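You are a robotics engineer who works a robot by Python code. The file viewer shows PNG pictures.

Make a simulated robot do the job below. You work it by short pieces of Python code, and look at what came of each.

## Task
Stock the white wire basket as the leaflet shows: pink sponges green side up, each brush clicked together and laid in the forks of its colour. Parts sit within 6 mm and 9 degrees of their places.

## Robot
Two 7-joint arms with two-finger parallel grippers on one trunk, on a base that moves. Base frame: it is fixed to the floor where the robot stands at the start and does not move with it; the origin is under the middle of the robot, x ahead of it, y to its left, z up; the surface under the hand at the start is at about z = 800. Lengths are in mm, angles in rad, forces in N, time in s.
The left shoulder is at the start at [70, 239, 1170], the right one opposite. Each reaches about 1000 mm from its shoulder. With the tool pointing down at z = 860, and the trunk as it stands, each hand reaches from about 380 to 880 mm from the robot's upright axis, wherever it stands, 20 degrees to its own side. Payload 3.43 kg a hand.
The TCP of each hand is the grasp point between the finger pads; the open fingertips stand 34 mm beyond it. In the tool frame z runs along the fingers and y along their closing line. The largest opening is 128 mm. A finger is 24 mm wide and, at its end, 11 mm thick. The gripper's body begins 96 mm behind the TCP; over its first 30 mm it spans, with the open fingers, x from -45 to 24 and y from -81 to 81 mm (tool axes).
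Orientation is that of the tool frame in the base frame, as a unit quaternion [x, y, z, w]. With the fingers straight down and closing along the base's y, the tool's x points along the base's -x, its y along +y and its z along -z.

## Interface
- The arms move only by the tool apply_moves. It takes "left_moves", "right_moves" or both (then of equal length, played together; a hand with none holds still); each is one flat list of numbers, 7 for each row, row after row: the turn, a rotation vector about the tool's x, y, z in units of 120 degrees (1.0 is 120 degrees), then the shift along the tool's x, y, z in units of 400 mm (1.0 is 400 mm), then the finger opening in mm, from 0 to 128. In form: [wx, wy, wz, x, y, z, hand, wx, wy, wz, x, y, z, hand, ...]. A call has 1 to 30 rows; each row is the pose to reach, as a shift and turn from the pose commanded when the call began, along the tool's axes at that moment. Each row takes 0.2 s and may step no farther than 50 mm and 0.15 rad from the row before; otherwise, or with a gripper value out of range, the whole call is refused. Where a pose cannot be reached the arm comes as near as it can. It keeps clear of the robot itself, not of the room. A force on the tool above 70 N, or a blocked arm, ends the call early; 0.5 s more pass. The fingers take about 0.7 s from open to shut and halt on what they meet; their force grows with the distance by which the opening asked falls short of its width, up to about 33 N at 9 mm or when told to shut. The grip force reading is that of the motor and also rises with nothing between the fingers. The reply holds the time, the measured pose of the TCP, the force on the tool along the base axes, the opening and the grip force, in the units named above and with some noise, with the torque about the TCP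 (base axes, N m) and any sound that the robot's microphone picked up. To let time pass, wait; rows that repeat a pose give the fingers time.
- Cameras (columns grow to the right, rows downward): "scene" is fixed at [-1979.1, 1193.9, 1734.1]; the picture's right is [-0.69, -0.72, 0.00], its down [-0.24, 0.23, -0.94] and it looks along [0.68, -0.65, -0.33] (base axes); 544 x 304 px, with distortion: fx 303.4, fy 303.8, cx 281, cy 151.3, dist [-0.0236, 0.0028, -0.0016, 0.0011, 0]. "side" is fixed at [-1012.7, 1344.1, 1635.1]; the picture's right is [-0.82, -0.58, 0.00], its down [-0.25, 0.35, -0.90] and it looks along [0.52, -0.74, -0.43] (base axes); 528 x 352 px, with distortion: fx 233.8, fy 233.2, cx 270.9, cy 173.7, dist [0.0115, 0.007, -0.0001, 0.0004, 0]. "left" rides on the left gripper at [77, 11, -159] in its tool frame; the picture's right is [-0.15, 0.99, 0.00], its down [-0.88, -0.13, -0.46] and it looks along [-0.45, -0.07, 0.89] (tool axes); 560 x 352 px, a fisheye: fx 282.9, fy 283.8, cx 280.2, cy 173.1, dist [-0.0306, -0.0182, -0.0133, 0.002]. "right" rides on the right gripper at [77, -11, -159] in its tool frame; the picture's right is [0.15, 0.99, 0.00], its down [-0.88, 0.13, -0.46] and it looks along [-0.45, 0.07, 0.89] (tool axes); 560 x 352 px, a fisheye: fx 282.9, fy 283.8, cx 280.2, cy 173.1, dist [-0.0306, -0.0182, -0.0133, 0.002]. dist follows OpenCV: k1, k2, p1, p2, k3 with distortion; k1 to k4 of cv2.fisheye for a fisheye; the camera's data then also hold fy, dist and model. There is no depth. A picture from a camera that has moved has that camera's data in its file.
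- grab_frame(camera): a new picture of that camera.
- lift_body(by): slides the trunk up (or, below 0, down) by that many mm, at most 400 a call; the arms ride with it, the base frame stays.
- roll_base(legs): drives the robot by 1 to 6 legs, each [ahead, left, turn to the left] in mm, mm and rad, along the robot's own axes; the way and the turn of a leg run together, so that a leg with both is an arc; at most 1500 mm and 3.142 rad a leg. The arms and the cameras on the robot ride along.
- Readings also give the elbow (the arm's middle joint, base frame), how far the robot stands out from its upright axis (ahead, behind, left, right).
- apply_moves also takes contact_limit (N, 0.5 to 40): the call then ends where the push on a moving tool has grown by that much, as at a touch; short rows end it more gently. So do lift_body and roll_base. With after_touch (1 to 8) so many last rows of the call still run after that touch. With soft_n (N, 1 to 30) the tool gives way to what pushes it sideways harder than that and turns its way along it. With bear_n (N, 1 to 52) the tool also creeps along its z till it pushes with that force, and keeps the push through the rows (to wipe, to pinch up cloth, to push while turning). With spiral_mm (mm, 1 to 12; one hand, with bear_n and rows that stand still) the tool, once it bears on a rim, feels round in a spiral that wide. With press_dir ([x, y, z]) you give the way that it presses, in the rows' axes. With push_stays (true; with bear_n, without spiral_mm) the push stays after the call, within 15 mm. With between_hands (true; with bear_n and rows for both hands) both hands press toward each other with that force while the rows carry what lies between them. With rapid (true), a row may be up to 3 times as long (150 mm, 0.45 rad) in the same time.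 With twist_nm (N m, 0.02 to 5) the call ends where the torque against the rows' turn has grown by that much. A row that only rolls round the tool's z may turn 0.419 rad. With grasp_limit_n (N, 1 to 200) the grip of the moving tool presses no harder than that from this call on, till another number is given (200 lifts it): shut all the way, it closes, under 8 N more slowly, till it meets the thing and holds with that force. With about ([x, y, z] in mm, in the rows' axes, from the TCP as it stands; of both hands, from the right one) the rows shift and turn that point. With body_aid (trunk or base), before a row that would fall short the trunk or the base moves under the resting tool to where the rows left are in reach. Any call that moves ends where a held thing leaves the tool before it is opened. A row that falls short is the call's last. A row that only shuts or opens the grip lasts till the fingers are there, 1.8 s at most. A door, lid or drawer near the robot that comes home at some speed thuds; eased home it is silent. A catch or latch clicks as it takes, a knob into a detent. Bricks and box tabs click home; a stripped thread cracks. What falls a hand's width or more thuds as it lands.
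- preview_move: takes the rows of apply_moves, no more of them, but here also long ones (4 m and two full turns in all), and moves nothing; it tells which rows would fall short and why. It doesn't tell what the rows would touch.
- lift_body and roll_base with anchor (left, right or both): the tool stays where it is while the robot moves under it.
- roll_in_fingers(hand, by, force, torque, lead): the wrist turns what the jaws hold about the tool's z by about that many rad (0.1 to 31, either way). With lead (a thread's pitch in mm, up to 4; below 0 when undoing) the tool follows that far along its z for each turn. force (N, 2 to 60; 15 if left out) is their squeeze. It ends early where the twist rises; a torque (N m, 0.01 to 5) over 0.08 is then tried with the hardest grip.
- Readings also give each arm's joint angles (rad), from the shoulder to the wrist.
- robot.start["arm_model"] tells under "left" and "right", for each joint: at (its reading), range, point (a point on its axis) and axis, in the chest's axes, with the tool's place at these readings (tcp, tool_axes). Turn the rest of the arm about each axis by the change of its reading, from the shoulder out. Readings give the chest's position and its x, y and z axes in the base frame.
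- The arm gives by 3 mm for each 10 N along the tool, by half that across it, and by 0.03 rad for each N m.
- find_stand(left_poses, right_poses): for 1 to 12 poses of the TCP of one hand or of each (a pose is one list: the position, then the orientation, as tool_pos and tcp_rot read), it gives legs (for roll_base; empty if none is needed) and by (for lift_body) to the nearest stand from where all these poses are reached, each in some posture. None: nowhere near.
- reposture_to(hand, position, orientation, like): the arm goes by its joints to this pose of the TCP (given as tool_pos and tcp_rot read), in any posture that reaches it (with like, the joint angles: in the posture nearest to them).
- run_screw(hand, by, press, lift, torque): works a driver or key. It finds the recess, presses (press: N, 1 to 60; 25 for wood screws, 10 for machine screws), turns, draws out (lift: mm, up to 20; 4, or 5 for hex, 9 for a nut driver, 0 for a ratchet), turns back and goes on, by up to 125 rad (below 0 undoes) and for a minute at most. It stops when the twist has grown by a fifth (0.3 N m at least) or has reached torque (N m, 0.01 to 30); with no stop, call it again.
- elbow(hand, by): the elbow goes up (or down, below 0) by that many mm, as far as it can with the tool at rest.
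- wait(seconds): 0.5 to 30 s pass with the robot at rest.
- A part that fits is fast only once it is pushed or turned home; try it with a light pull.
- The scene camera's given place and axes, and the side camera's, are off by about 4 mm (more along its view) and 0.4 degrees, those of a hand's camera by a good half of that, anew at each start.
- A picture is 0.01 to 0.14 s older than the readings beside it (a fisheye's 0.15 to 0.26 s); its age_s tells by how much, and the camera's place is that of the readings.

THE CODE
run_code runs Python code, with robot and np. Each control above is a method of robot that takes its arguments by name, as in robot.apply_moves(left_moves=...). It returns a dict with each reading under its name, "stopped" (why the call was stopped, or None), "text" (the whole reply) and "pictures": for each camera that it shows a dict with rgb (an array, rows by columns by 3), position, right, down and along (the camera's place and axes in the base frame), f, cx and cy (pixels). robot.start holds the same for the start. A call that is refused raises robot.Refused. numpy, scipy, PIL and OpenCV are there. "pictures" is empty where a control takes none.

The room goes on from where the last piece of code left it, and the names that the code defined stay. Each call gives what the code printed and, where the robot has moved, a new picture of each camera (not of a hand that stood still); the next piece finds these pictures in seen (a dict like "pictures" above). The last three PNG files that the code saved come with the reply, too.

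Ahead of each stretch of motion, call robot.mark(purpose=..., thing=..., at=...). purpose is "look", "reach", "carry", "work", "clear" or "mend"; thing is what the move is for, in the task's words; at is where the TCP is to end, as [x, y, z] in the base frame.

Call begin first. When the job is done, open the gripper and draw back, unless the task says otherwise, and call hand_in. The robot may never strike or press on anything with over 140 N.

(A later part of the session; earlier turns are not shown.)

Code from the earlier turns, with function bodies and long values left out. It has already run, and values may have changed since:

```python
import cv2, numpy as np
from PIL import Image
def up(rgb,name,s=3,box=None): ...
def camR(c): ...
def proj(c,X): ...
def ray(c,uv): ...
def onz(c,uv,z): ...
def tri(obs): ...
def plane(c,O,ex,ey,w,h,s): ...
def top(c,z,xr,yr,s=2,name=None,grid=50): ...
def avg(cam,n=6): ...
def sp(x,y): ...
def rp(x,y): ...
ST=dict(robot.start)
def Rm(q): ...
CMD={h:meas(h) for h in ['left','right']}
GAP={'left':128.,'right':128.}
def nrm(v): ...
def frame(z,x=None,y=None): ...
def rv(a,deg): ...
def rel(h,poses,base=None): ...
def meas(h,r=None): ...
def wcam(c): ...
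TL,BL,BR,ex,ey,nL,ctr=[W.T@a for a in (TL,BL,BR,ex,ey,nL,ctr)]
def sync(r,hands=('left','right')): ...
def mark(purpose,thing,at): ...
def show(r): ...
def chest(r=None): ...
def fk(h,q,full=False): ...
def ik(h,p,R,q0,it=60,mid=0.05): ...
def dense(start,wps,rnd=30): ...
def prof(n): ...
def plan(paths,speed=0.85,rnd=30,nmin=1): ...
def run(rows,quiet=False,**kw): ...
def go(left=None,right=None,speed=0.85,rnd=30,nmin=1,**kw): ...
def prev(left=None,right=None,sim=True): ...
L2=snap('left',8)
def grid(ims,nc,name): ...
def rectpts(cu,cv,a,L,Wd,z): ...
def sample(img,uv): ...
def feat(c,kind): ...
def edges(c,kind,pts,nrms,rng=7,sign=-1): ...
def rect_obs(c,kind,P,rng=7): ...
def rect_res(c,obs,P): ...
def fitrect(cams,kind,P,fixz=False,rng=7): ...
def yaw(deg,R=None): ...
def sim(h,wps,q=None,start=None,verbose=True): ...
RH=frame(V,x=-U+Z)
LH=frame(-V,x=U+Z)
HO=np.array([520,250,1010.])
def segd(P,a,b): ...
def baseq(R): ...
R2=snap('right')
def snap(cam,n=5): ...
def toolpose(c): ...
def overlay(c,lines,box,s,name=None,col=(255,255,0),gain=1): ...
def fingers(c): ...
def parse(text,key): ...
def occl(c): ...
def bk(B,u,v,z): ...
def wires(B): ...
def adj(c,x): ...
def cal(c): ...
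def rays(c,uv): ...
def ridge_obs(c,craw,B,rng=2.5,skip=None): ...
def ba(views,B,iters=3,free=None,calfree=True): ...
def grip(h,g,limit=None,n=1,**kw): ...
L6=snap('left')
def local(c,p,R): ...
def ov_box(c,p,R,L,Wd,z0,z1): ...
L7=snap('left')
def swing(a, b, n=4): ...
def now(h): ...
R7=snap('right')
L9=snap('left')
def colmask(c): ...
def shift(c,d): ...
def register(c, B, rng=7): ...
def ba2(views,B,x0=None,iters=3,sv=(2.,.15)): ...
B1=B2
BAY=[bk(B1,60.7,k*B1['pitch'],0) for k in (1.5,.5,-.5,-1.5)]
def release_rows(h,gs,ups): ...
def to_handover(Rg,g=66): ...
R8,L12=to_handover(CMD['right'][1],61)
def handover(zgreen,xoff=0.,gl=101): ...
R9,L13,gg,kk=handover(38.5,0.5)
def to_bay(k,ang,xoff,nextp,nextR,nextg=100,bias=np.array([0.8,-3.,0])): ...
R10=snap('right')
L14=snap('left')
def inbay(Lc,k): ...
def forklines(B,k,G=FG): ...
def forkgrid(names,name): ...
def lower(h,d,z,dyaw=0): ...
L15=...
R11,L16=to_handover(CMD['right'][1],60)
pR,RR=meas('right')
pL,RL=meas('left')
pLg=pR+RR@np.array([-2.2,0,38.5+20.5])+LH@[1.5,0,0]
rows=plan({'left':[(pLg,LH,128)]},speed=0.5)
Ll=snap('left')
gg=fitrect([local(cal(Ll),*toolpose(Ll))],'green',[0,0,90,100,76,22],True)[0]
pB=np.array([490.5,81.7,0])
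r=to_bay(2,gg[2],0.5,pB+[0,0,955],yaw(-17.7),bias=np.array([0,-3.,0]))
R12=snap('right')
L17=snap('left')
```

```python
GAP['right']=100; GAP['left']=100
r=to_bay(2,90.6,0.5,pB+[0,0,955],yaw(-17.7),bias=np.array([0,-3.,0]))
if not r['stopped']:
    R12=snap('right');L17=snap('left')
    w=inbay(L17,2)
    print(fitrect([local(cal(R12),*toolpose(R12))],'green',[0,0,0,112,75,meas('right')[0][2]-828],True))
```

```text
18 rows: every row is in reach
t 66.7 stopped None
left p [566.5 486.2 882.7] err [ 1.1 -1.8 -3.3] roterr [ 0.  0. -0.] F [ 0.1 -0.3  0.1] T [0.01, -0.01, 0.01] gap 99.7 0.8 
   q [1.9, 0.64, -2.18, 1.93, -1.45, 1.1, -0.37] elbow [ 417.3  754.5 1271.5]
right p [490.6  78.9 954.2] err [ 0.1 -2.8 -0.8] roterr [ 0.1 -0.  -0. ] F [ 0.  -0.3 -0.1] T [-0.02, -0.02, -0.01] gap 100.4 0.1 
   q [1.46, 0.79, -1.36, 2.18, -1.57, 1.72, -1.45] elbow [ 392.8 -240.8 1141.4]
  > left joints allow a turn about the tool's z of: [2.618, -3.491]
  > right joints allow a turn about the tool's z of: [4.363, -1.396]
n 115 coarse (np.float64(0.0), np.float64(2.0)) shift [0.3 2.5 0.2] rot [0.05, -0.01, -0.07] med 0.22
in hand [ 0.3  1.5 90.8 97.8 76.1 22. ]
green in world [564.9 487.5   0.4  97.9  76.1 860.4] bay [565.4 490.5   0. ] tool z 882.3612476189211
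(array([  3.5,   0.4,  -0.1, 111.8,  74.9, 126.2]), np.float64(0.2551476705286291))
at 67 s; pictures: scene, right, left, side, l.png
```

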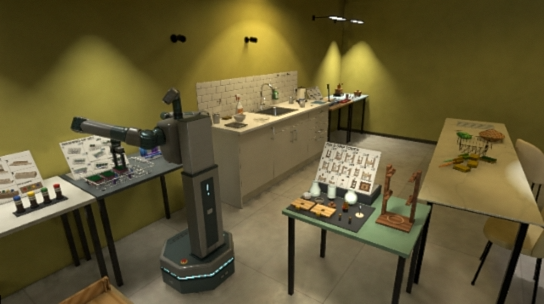

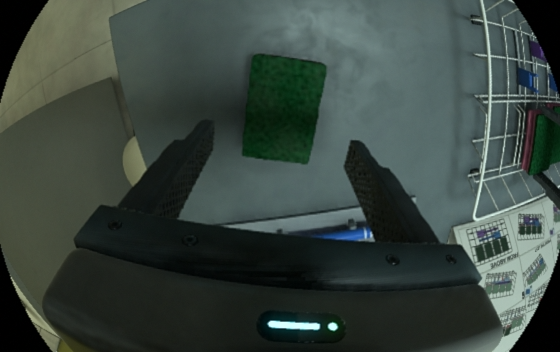

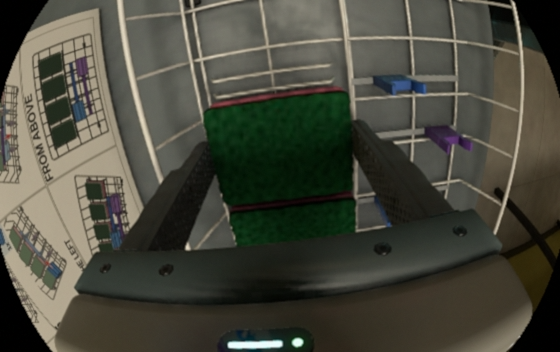

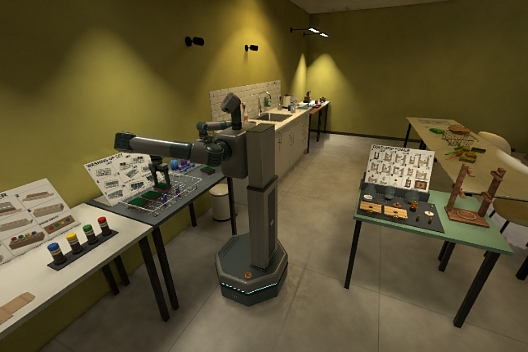

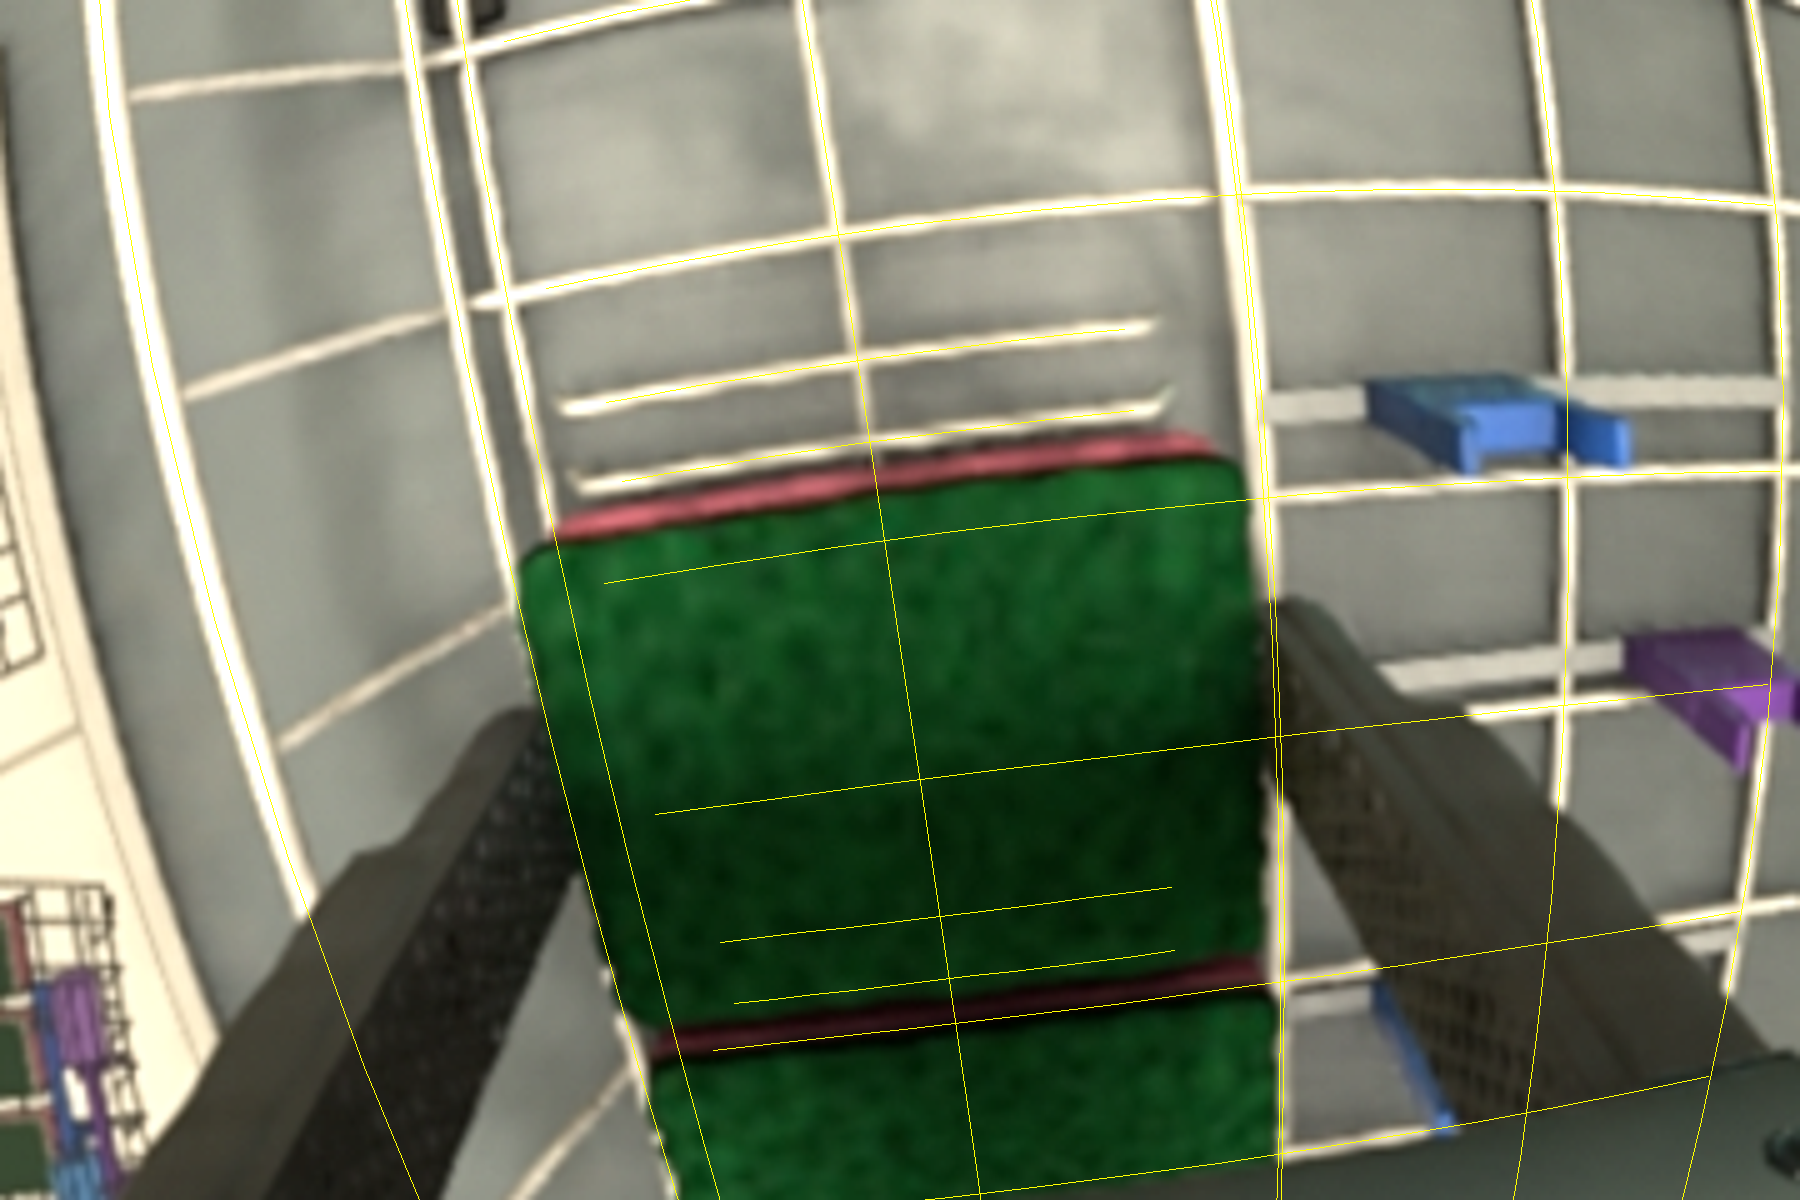

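```python
def lower(h,d,z,dyaw=0):
    p0,R=CMD[h]; R=yaw(dyaw,R); p1=p0+[d[0],d[1],0]; p1[2]=z
    mark('carry','pink sponge',p1)
    return run({h:[(np.r_[p1[:2],p0[2]+(z-p0[2])*s],R,GAP[h]) for s in (.1,.42,.78,1)]})
r=lower('left',(0.3,1.7),865.3)
if not r['stopped'] and np.linalg.norm(r['left_force'])<7:
    lr=release_rows('left',[108,115,117],[12,35,62,75])
    RB=yaw(-17.6); pg=np.r_[(CMD['right'][0]+CMD['right'][1]@[3,0,0])[:2],849]
    p0=CMD['right'][0]
    rr=[(p0+(pg-p0)*s,RB,98) for s in prof(7)[0]]
    mark('clear','pink sponge',lr[-1][0])
    r=run({'left':lr,'right':rr})
    L18=snap('left'); c=register(L18,B1)
    print('green in world',fitrect([c],'green',[*BAY[2][:2],0,112,75,839],True),BAY[2])
    overlay(c,wires(B1),(100,0,460,240),5,'l.png',gain=1.5)
    R13=snap('right'); print(fitrect([local(cal(R13),*toolpose(R13))],'green',[0,0,0,112,75,meas('right')[0][2]-828],True))
```

```text
t 67.9 stopped None
left p [568.1 488.5 864.2] err [ 2.4 -1.2 -1.1] roterr [ 0.   0.2 -0. ] F [ 0.1 -0.5  0.7] T [0.01, 0.05, -0.01] gap 99.7 1.1 
   q [1.87, 0.64, -2.19, 1.92, -1.48, 1.08, -0.37] elbow [ 418.9  751.3 1258.8]
right p [490.4  79.4 954.4] err [-0.1 -2.3 -0.6] roterr [ 0.1 -0.  -0. ] F [-0.8 -0.7  0. ] T [-0.01, -0.02, -0.01] gap 100.4 0.1 
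   q [1.46, 0.79, -1.36, 2.18, -1.56, 1.72, -1.44] elbow [ 391.3 -239.1 1143.4]
  > left joints allow a turn about the tool's z of: [2.618, -3.491]
t 69.9 stopped None
left p [567.2 488.3 940.2] err [ 1.5 -1.3 -0.1] roterr [-0.1  0.2 -0.1] F [ 0.4 -0.7  0.2] T [-0.0, -0.01, 0.03] gap 117.0 0.1 
   q [1.98, 0.67, -2.12, 1.94, -1.36, 1.2, -0.41] elbow [ 402.7  762.7 1298.5]
right p [487.7  80.5 848.2] err [ 0.  -2.1 -0.8] roterr [ 0.1 -0.  -0.1] F [ 0.9 -0.6 -0.6] T [0.04, -0.01, -0.02] gap 98.0 0.1 
   q [1.28, 0.78, -1.45, 2.16, -1.8, 1.61, -1.48] elbow [ 381.5 -243.6 1079.4]
  > left joints allow a turn about the tool's z of: [2.618, -3.491]
  > right joints allow a turn about the tool's z of: [4.538, -1.571]
n 127 coarse (np.float64(0.0), np.float64(3.0)) shift [-0.7  3.4 -2.5] rot [-0.03, -0.09, -0.08] med 0.24
green in world (array([567.3, 491.3,   0.7, 112.2,  76.3, 839. ]), np.float64(0.25075409877707244)) [565.4 490.5   0. ]
(array([  0.6,   0.7,  -0.2, 112.6,  74.6,  20.2]), np.float64(0.2857403494261277))
at 70 s; pictures: scene, right, left, side, l.png
```

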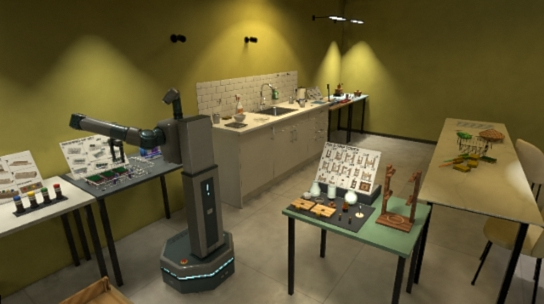

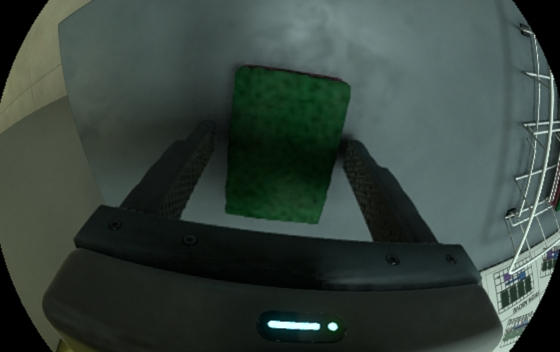

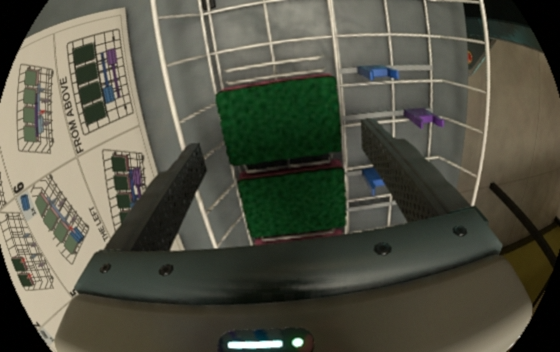

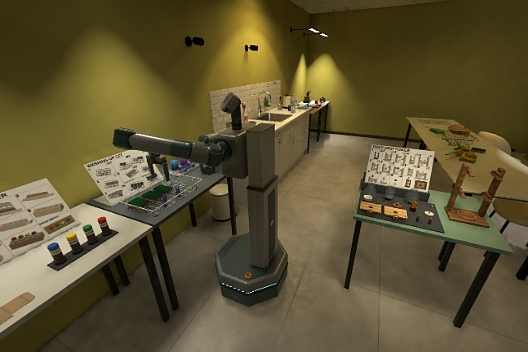

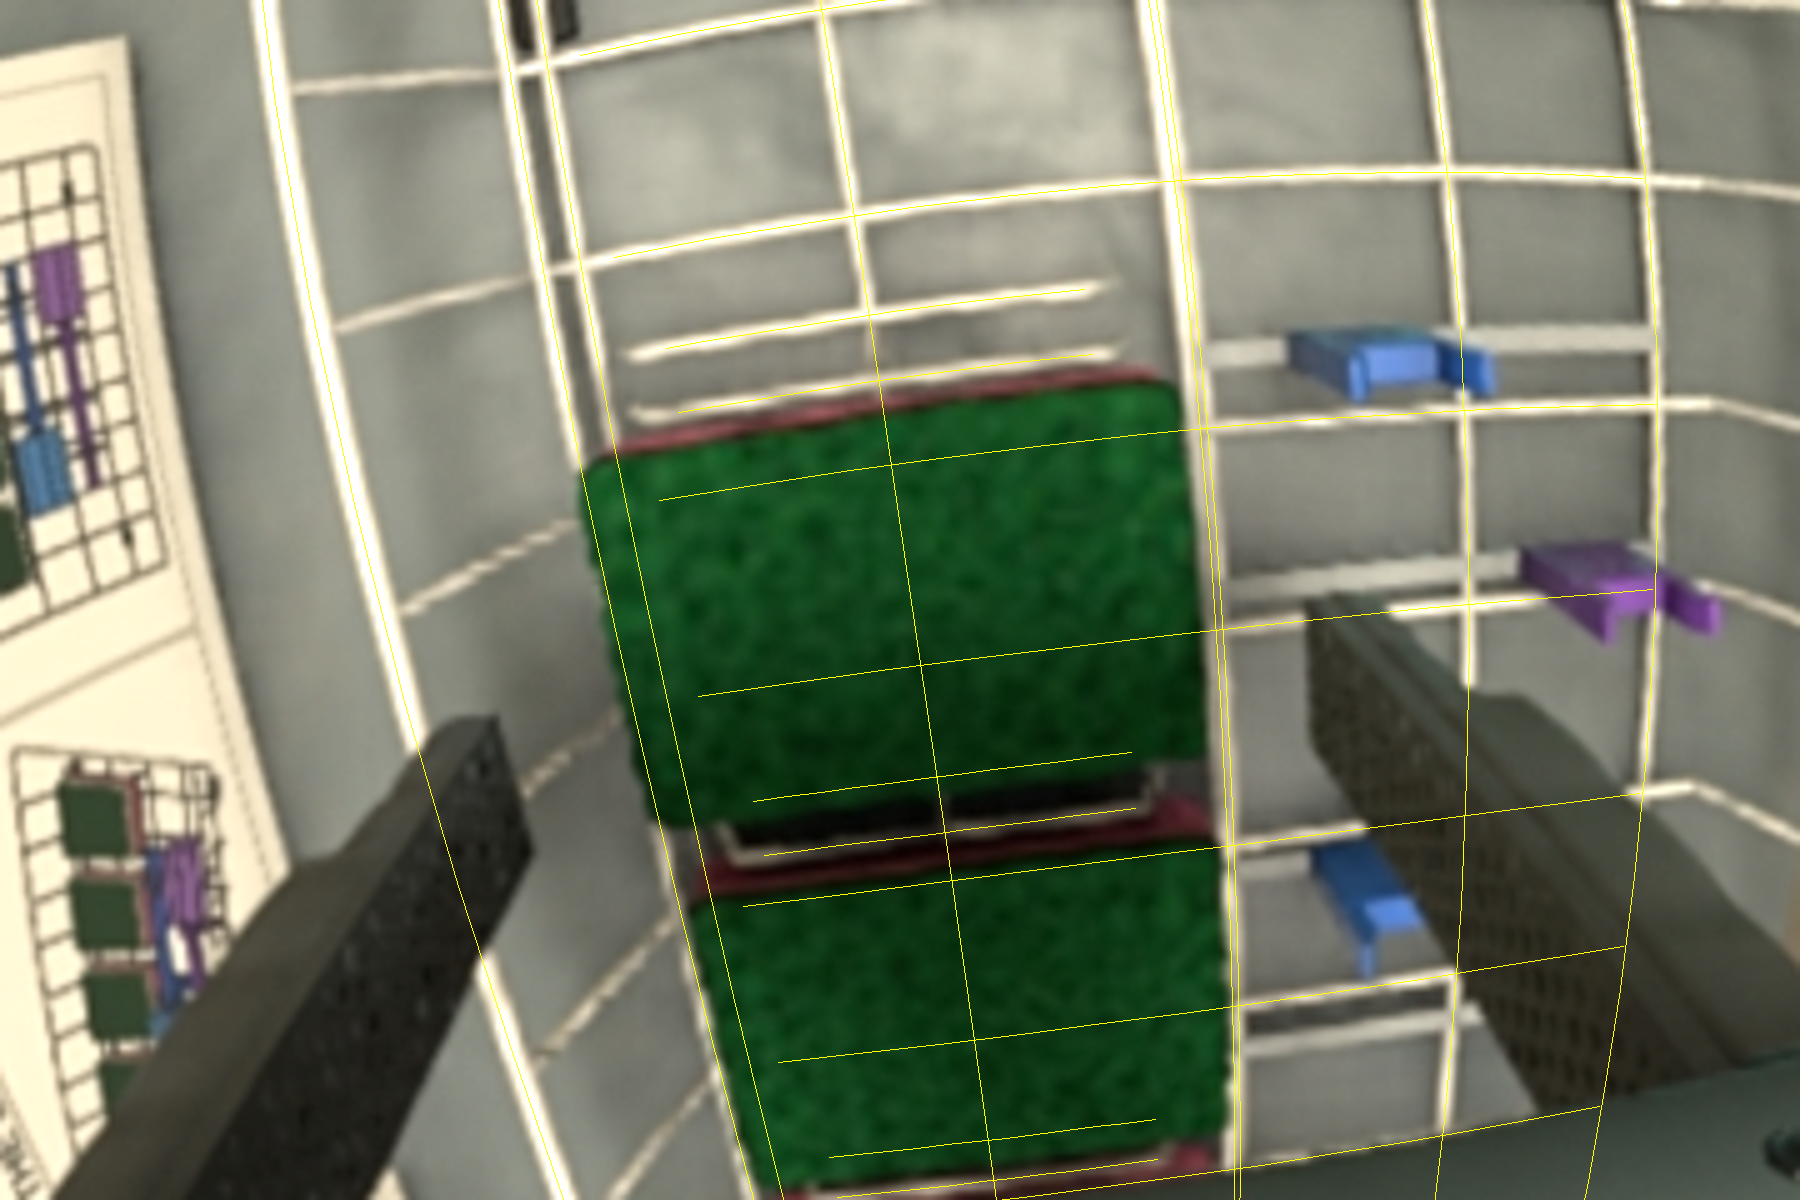

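```python
ims=[Image.fromarray(plane(cal(c),TL+285*ex+218*ey,ex,ey,125,80,7)) for c in (L2,L14,L17,L18)]
grid(ims,2,'g1.png')
ims=[Image.fromarray(plane(cal(c),TL+150*ex+212*ey,ex,ey,130,85,7)) for c in (L2,L14,L15,L9)]
grid(ims,2,'g2.png')
ims=[top(cal(c),822,(630,850),(-50,260),3,grid=20) for c in (R10,R2,L7,L2)]
grid(ims,2,'g3.png')
```

```text
at 70 s; pictures: g1.png, g2.png, g3.png
```

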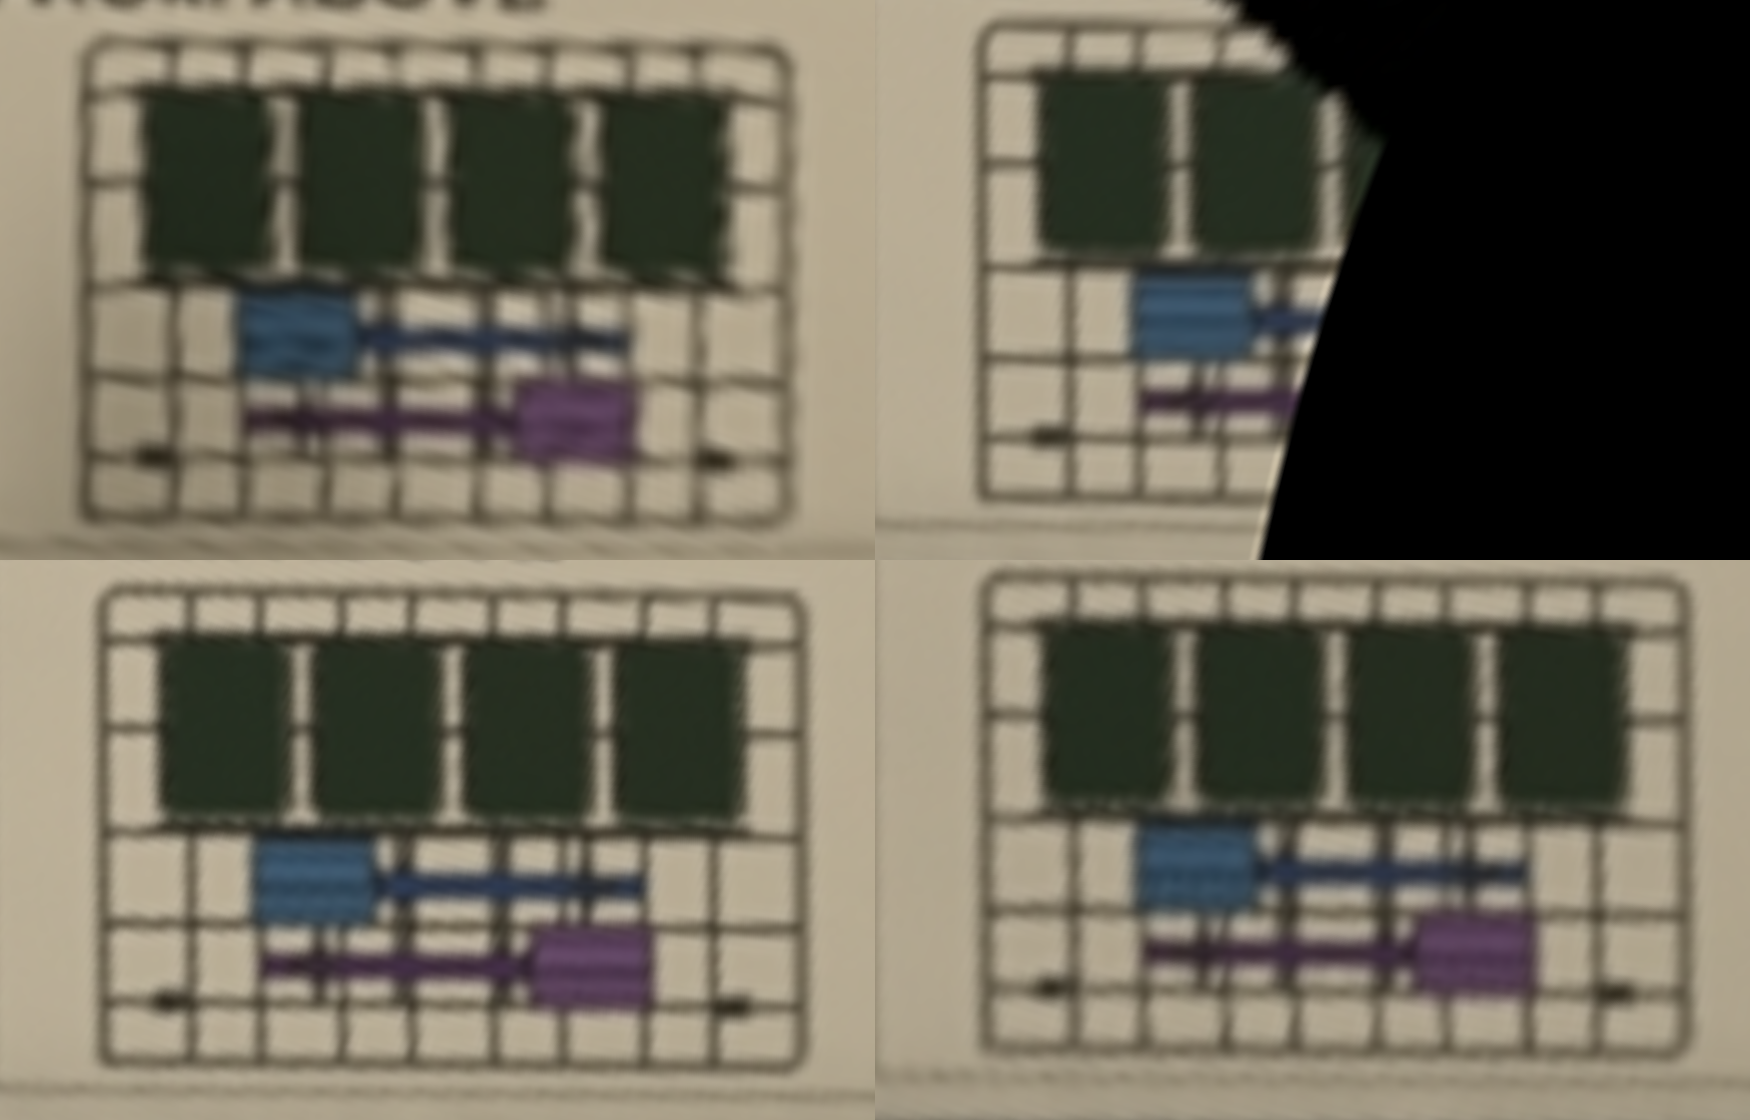

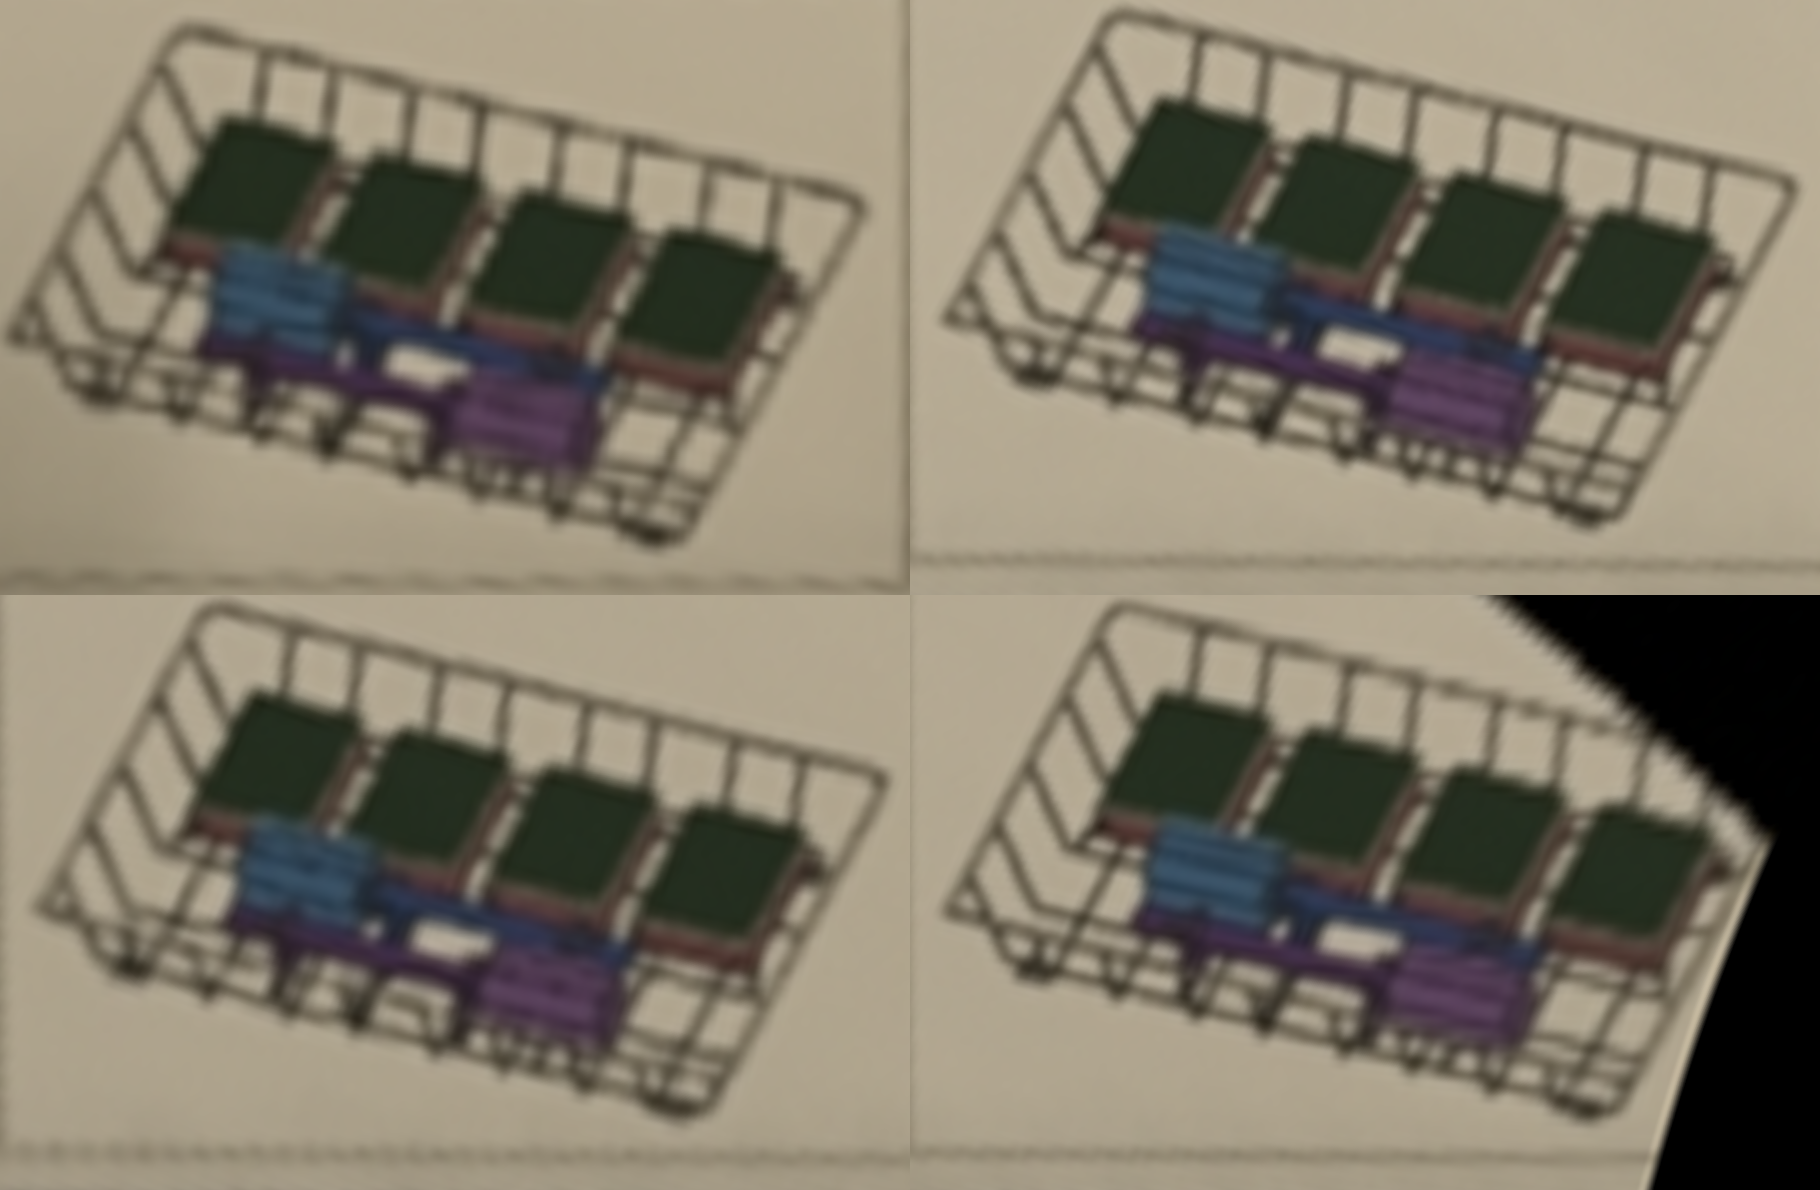

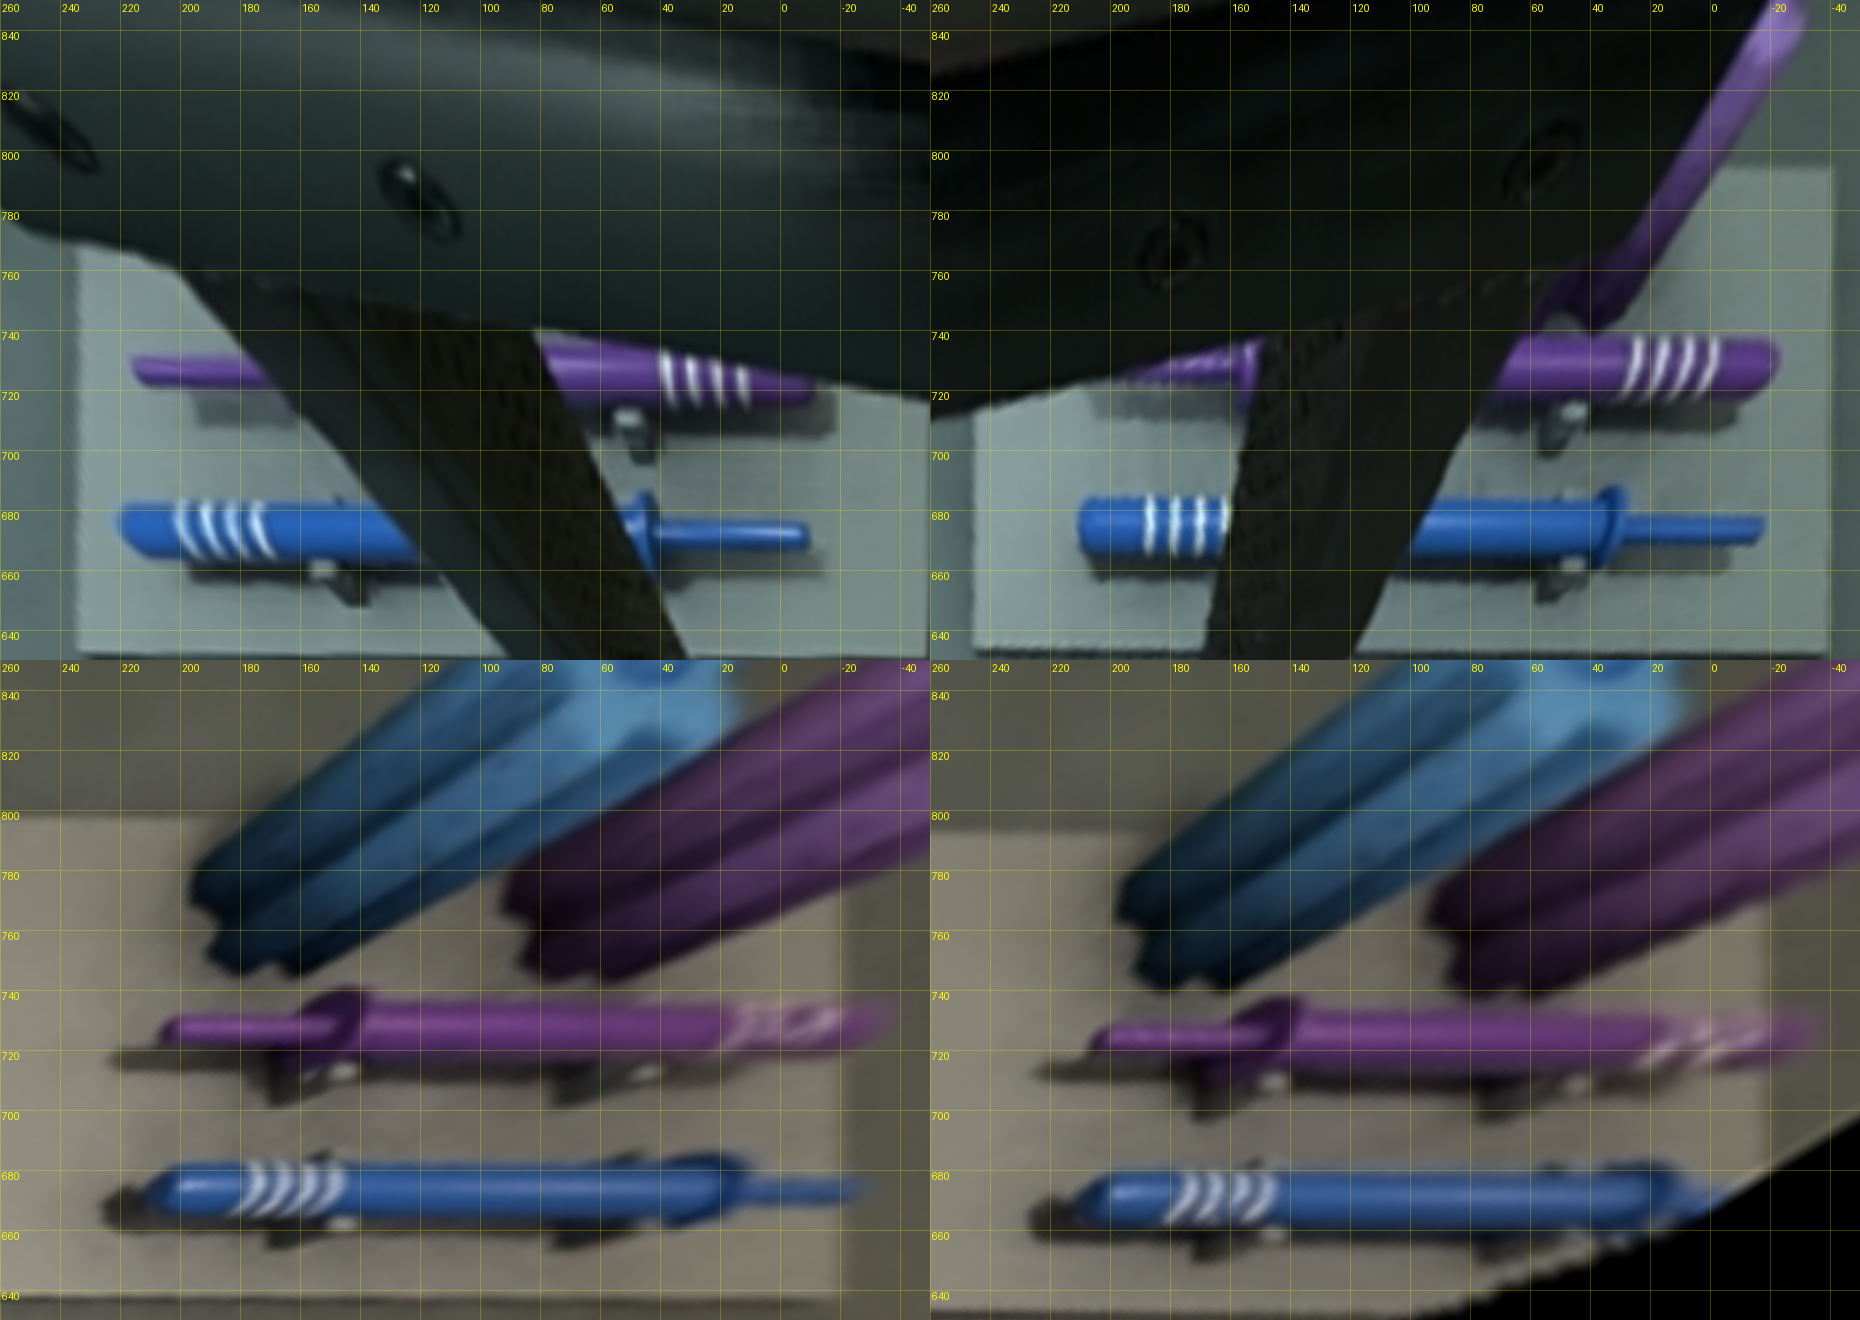

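```python
ims=[top(cal(c),881,(740,840),(0,200),4.5,grid=10) for c in (L2,L7,L13,L6,L16,R7)]
grid(ims,2,'g1.png')
for n,c in dict(L2=L2,L7=L7,L13=L13,L6=L6,L16=L16,R7=R7).items(): print(n,c['position'])
def prof_leaf(c):
    im=plane(cal(c),TL+285*ex+218*ey,ex,ey,125,80,14); return im
Image.fromarray(np.clip(np.vstack([prof_leaf(L17)[500:950,400:1400],prof_leaf(L18)[480:930,400:1400]])*1.8,0,255).astype(np.uint8)).resize((1600,1440),Image.BICUBIC).save('g2.png')
```

```text
L2 [ 529.6  508.9 1082.1]
L7 [ 566.6  473.4 1072. ]
L13 [ 567.1  467.4 1070.6]
L6 [ 567.5  560.3 1070.7]
L16 [ 566.2  524.9 1071.9]
R7 [ 398.7  297.9 1111.4]
at 70 s; pictures: g1.png, g2.png
```

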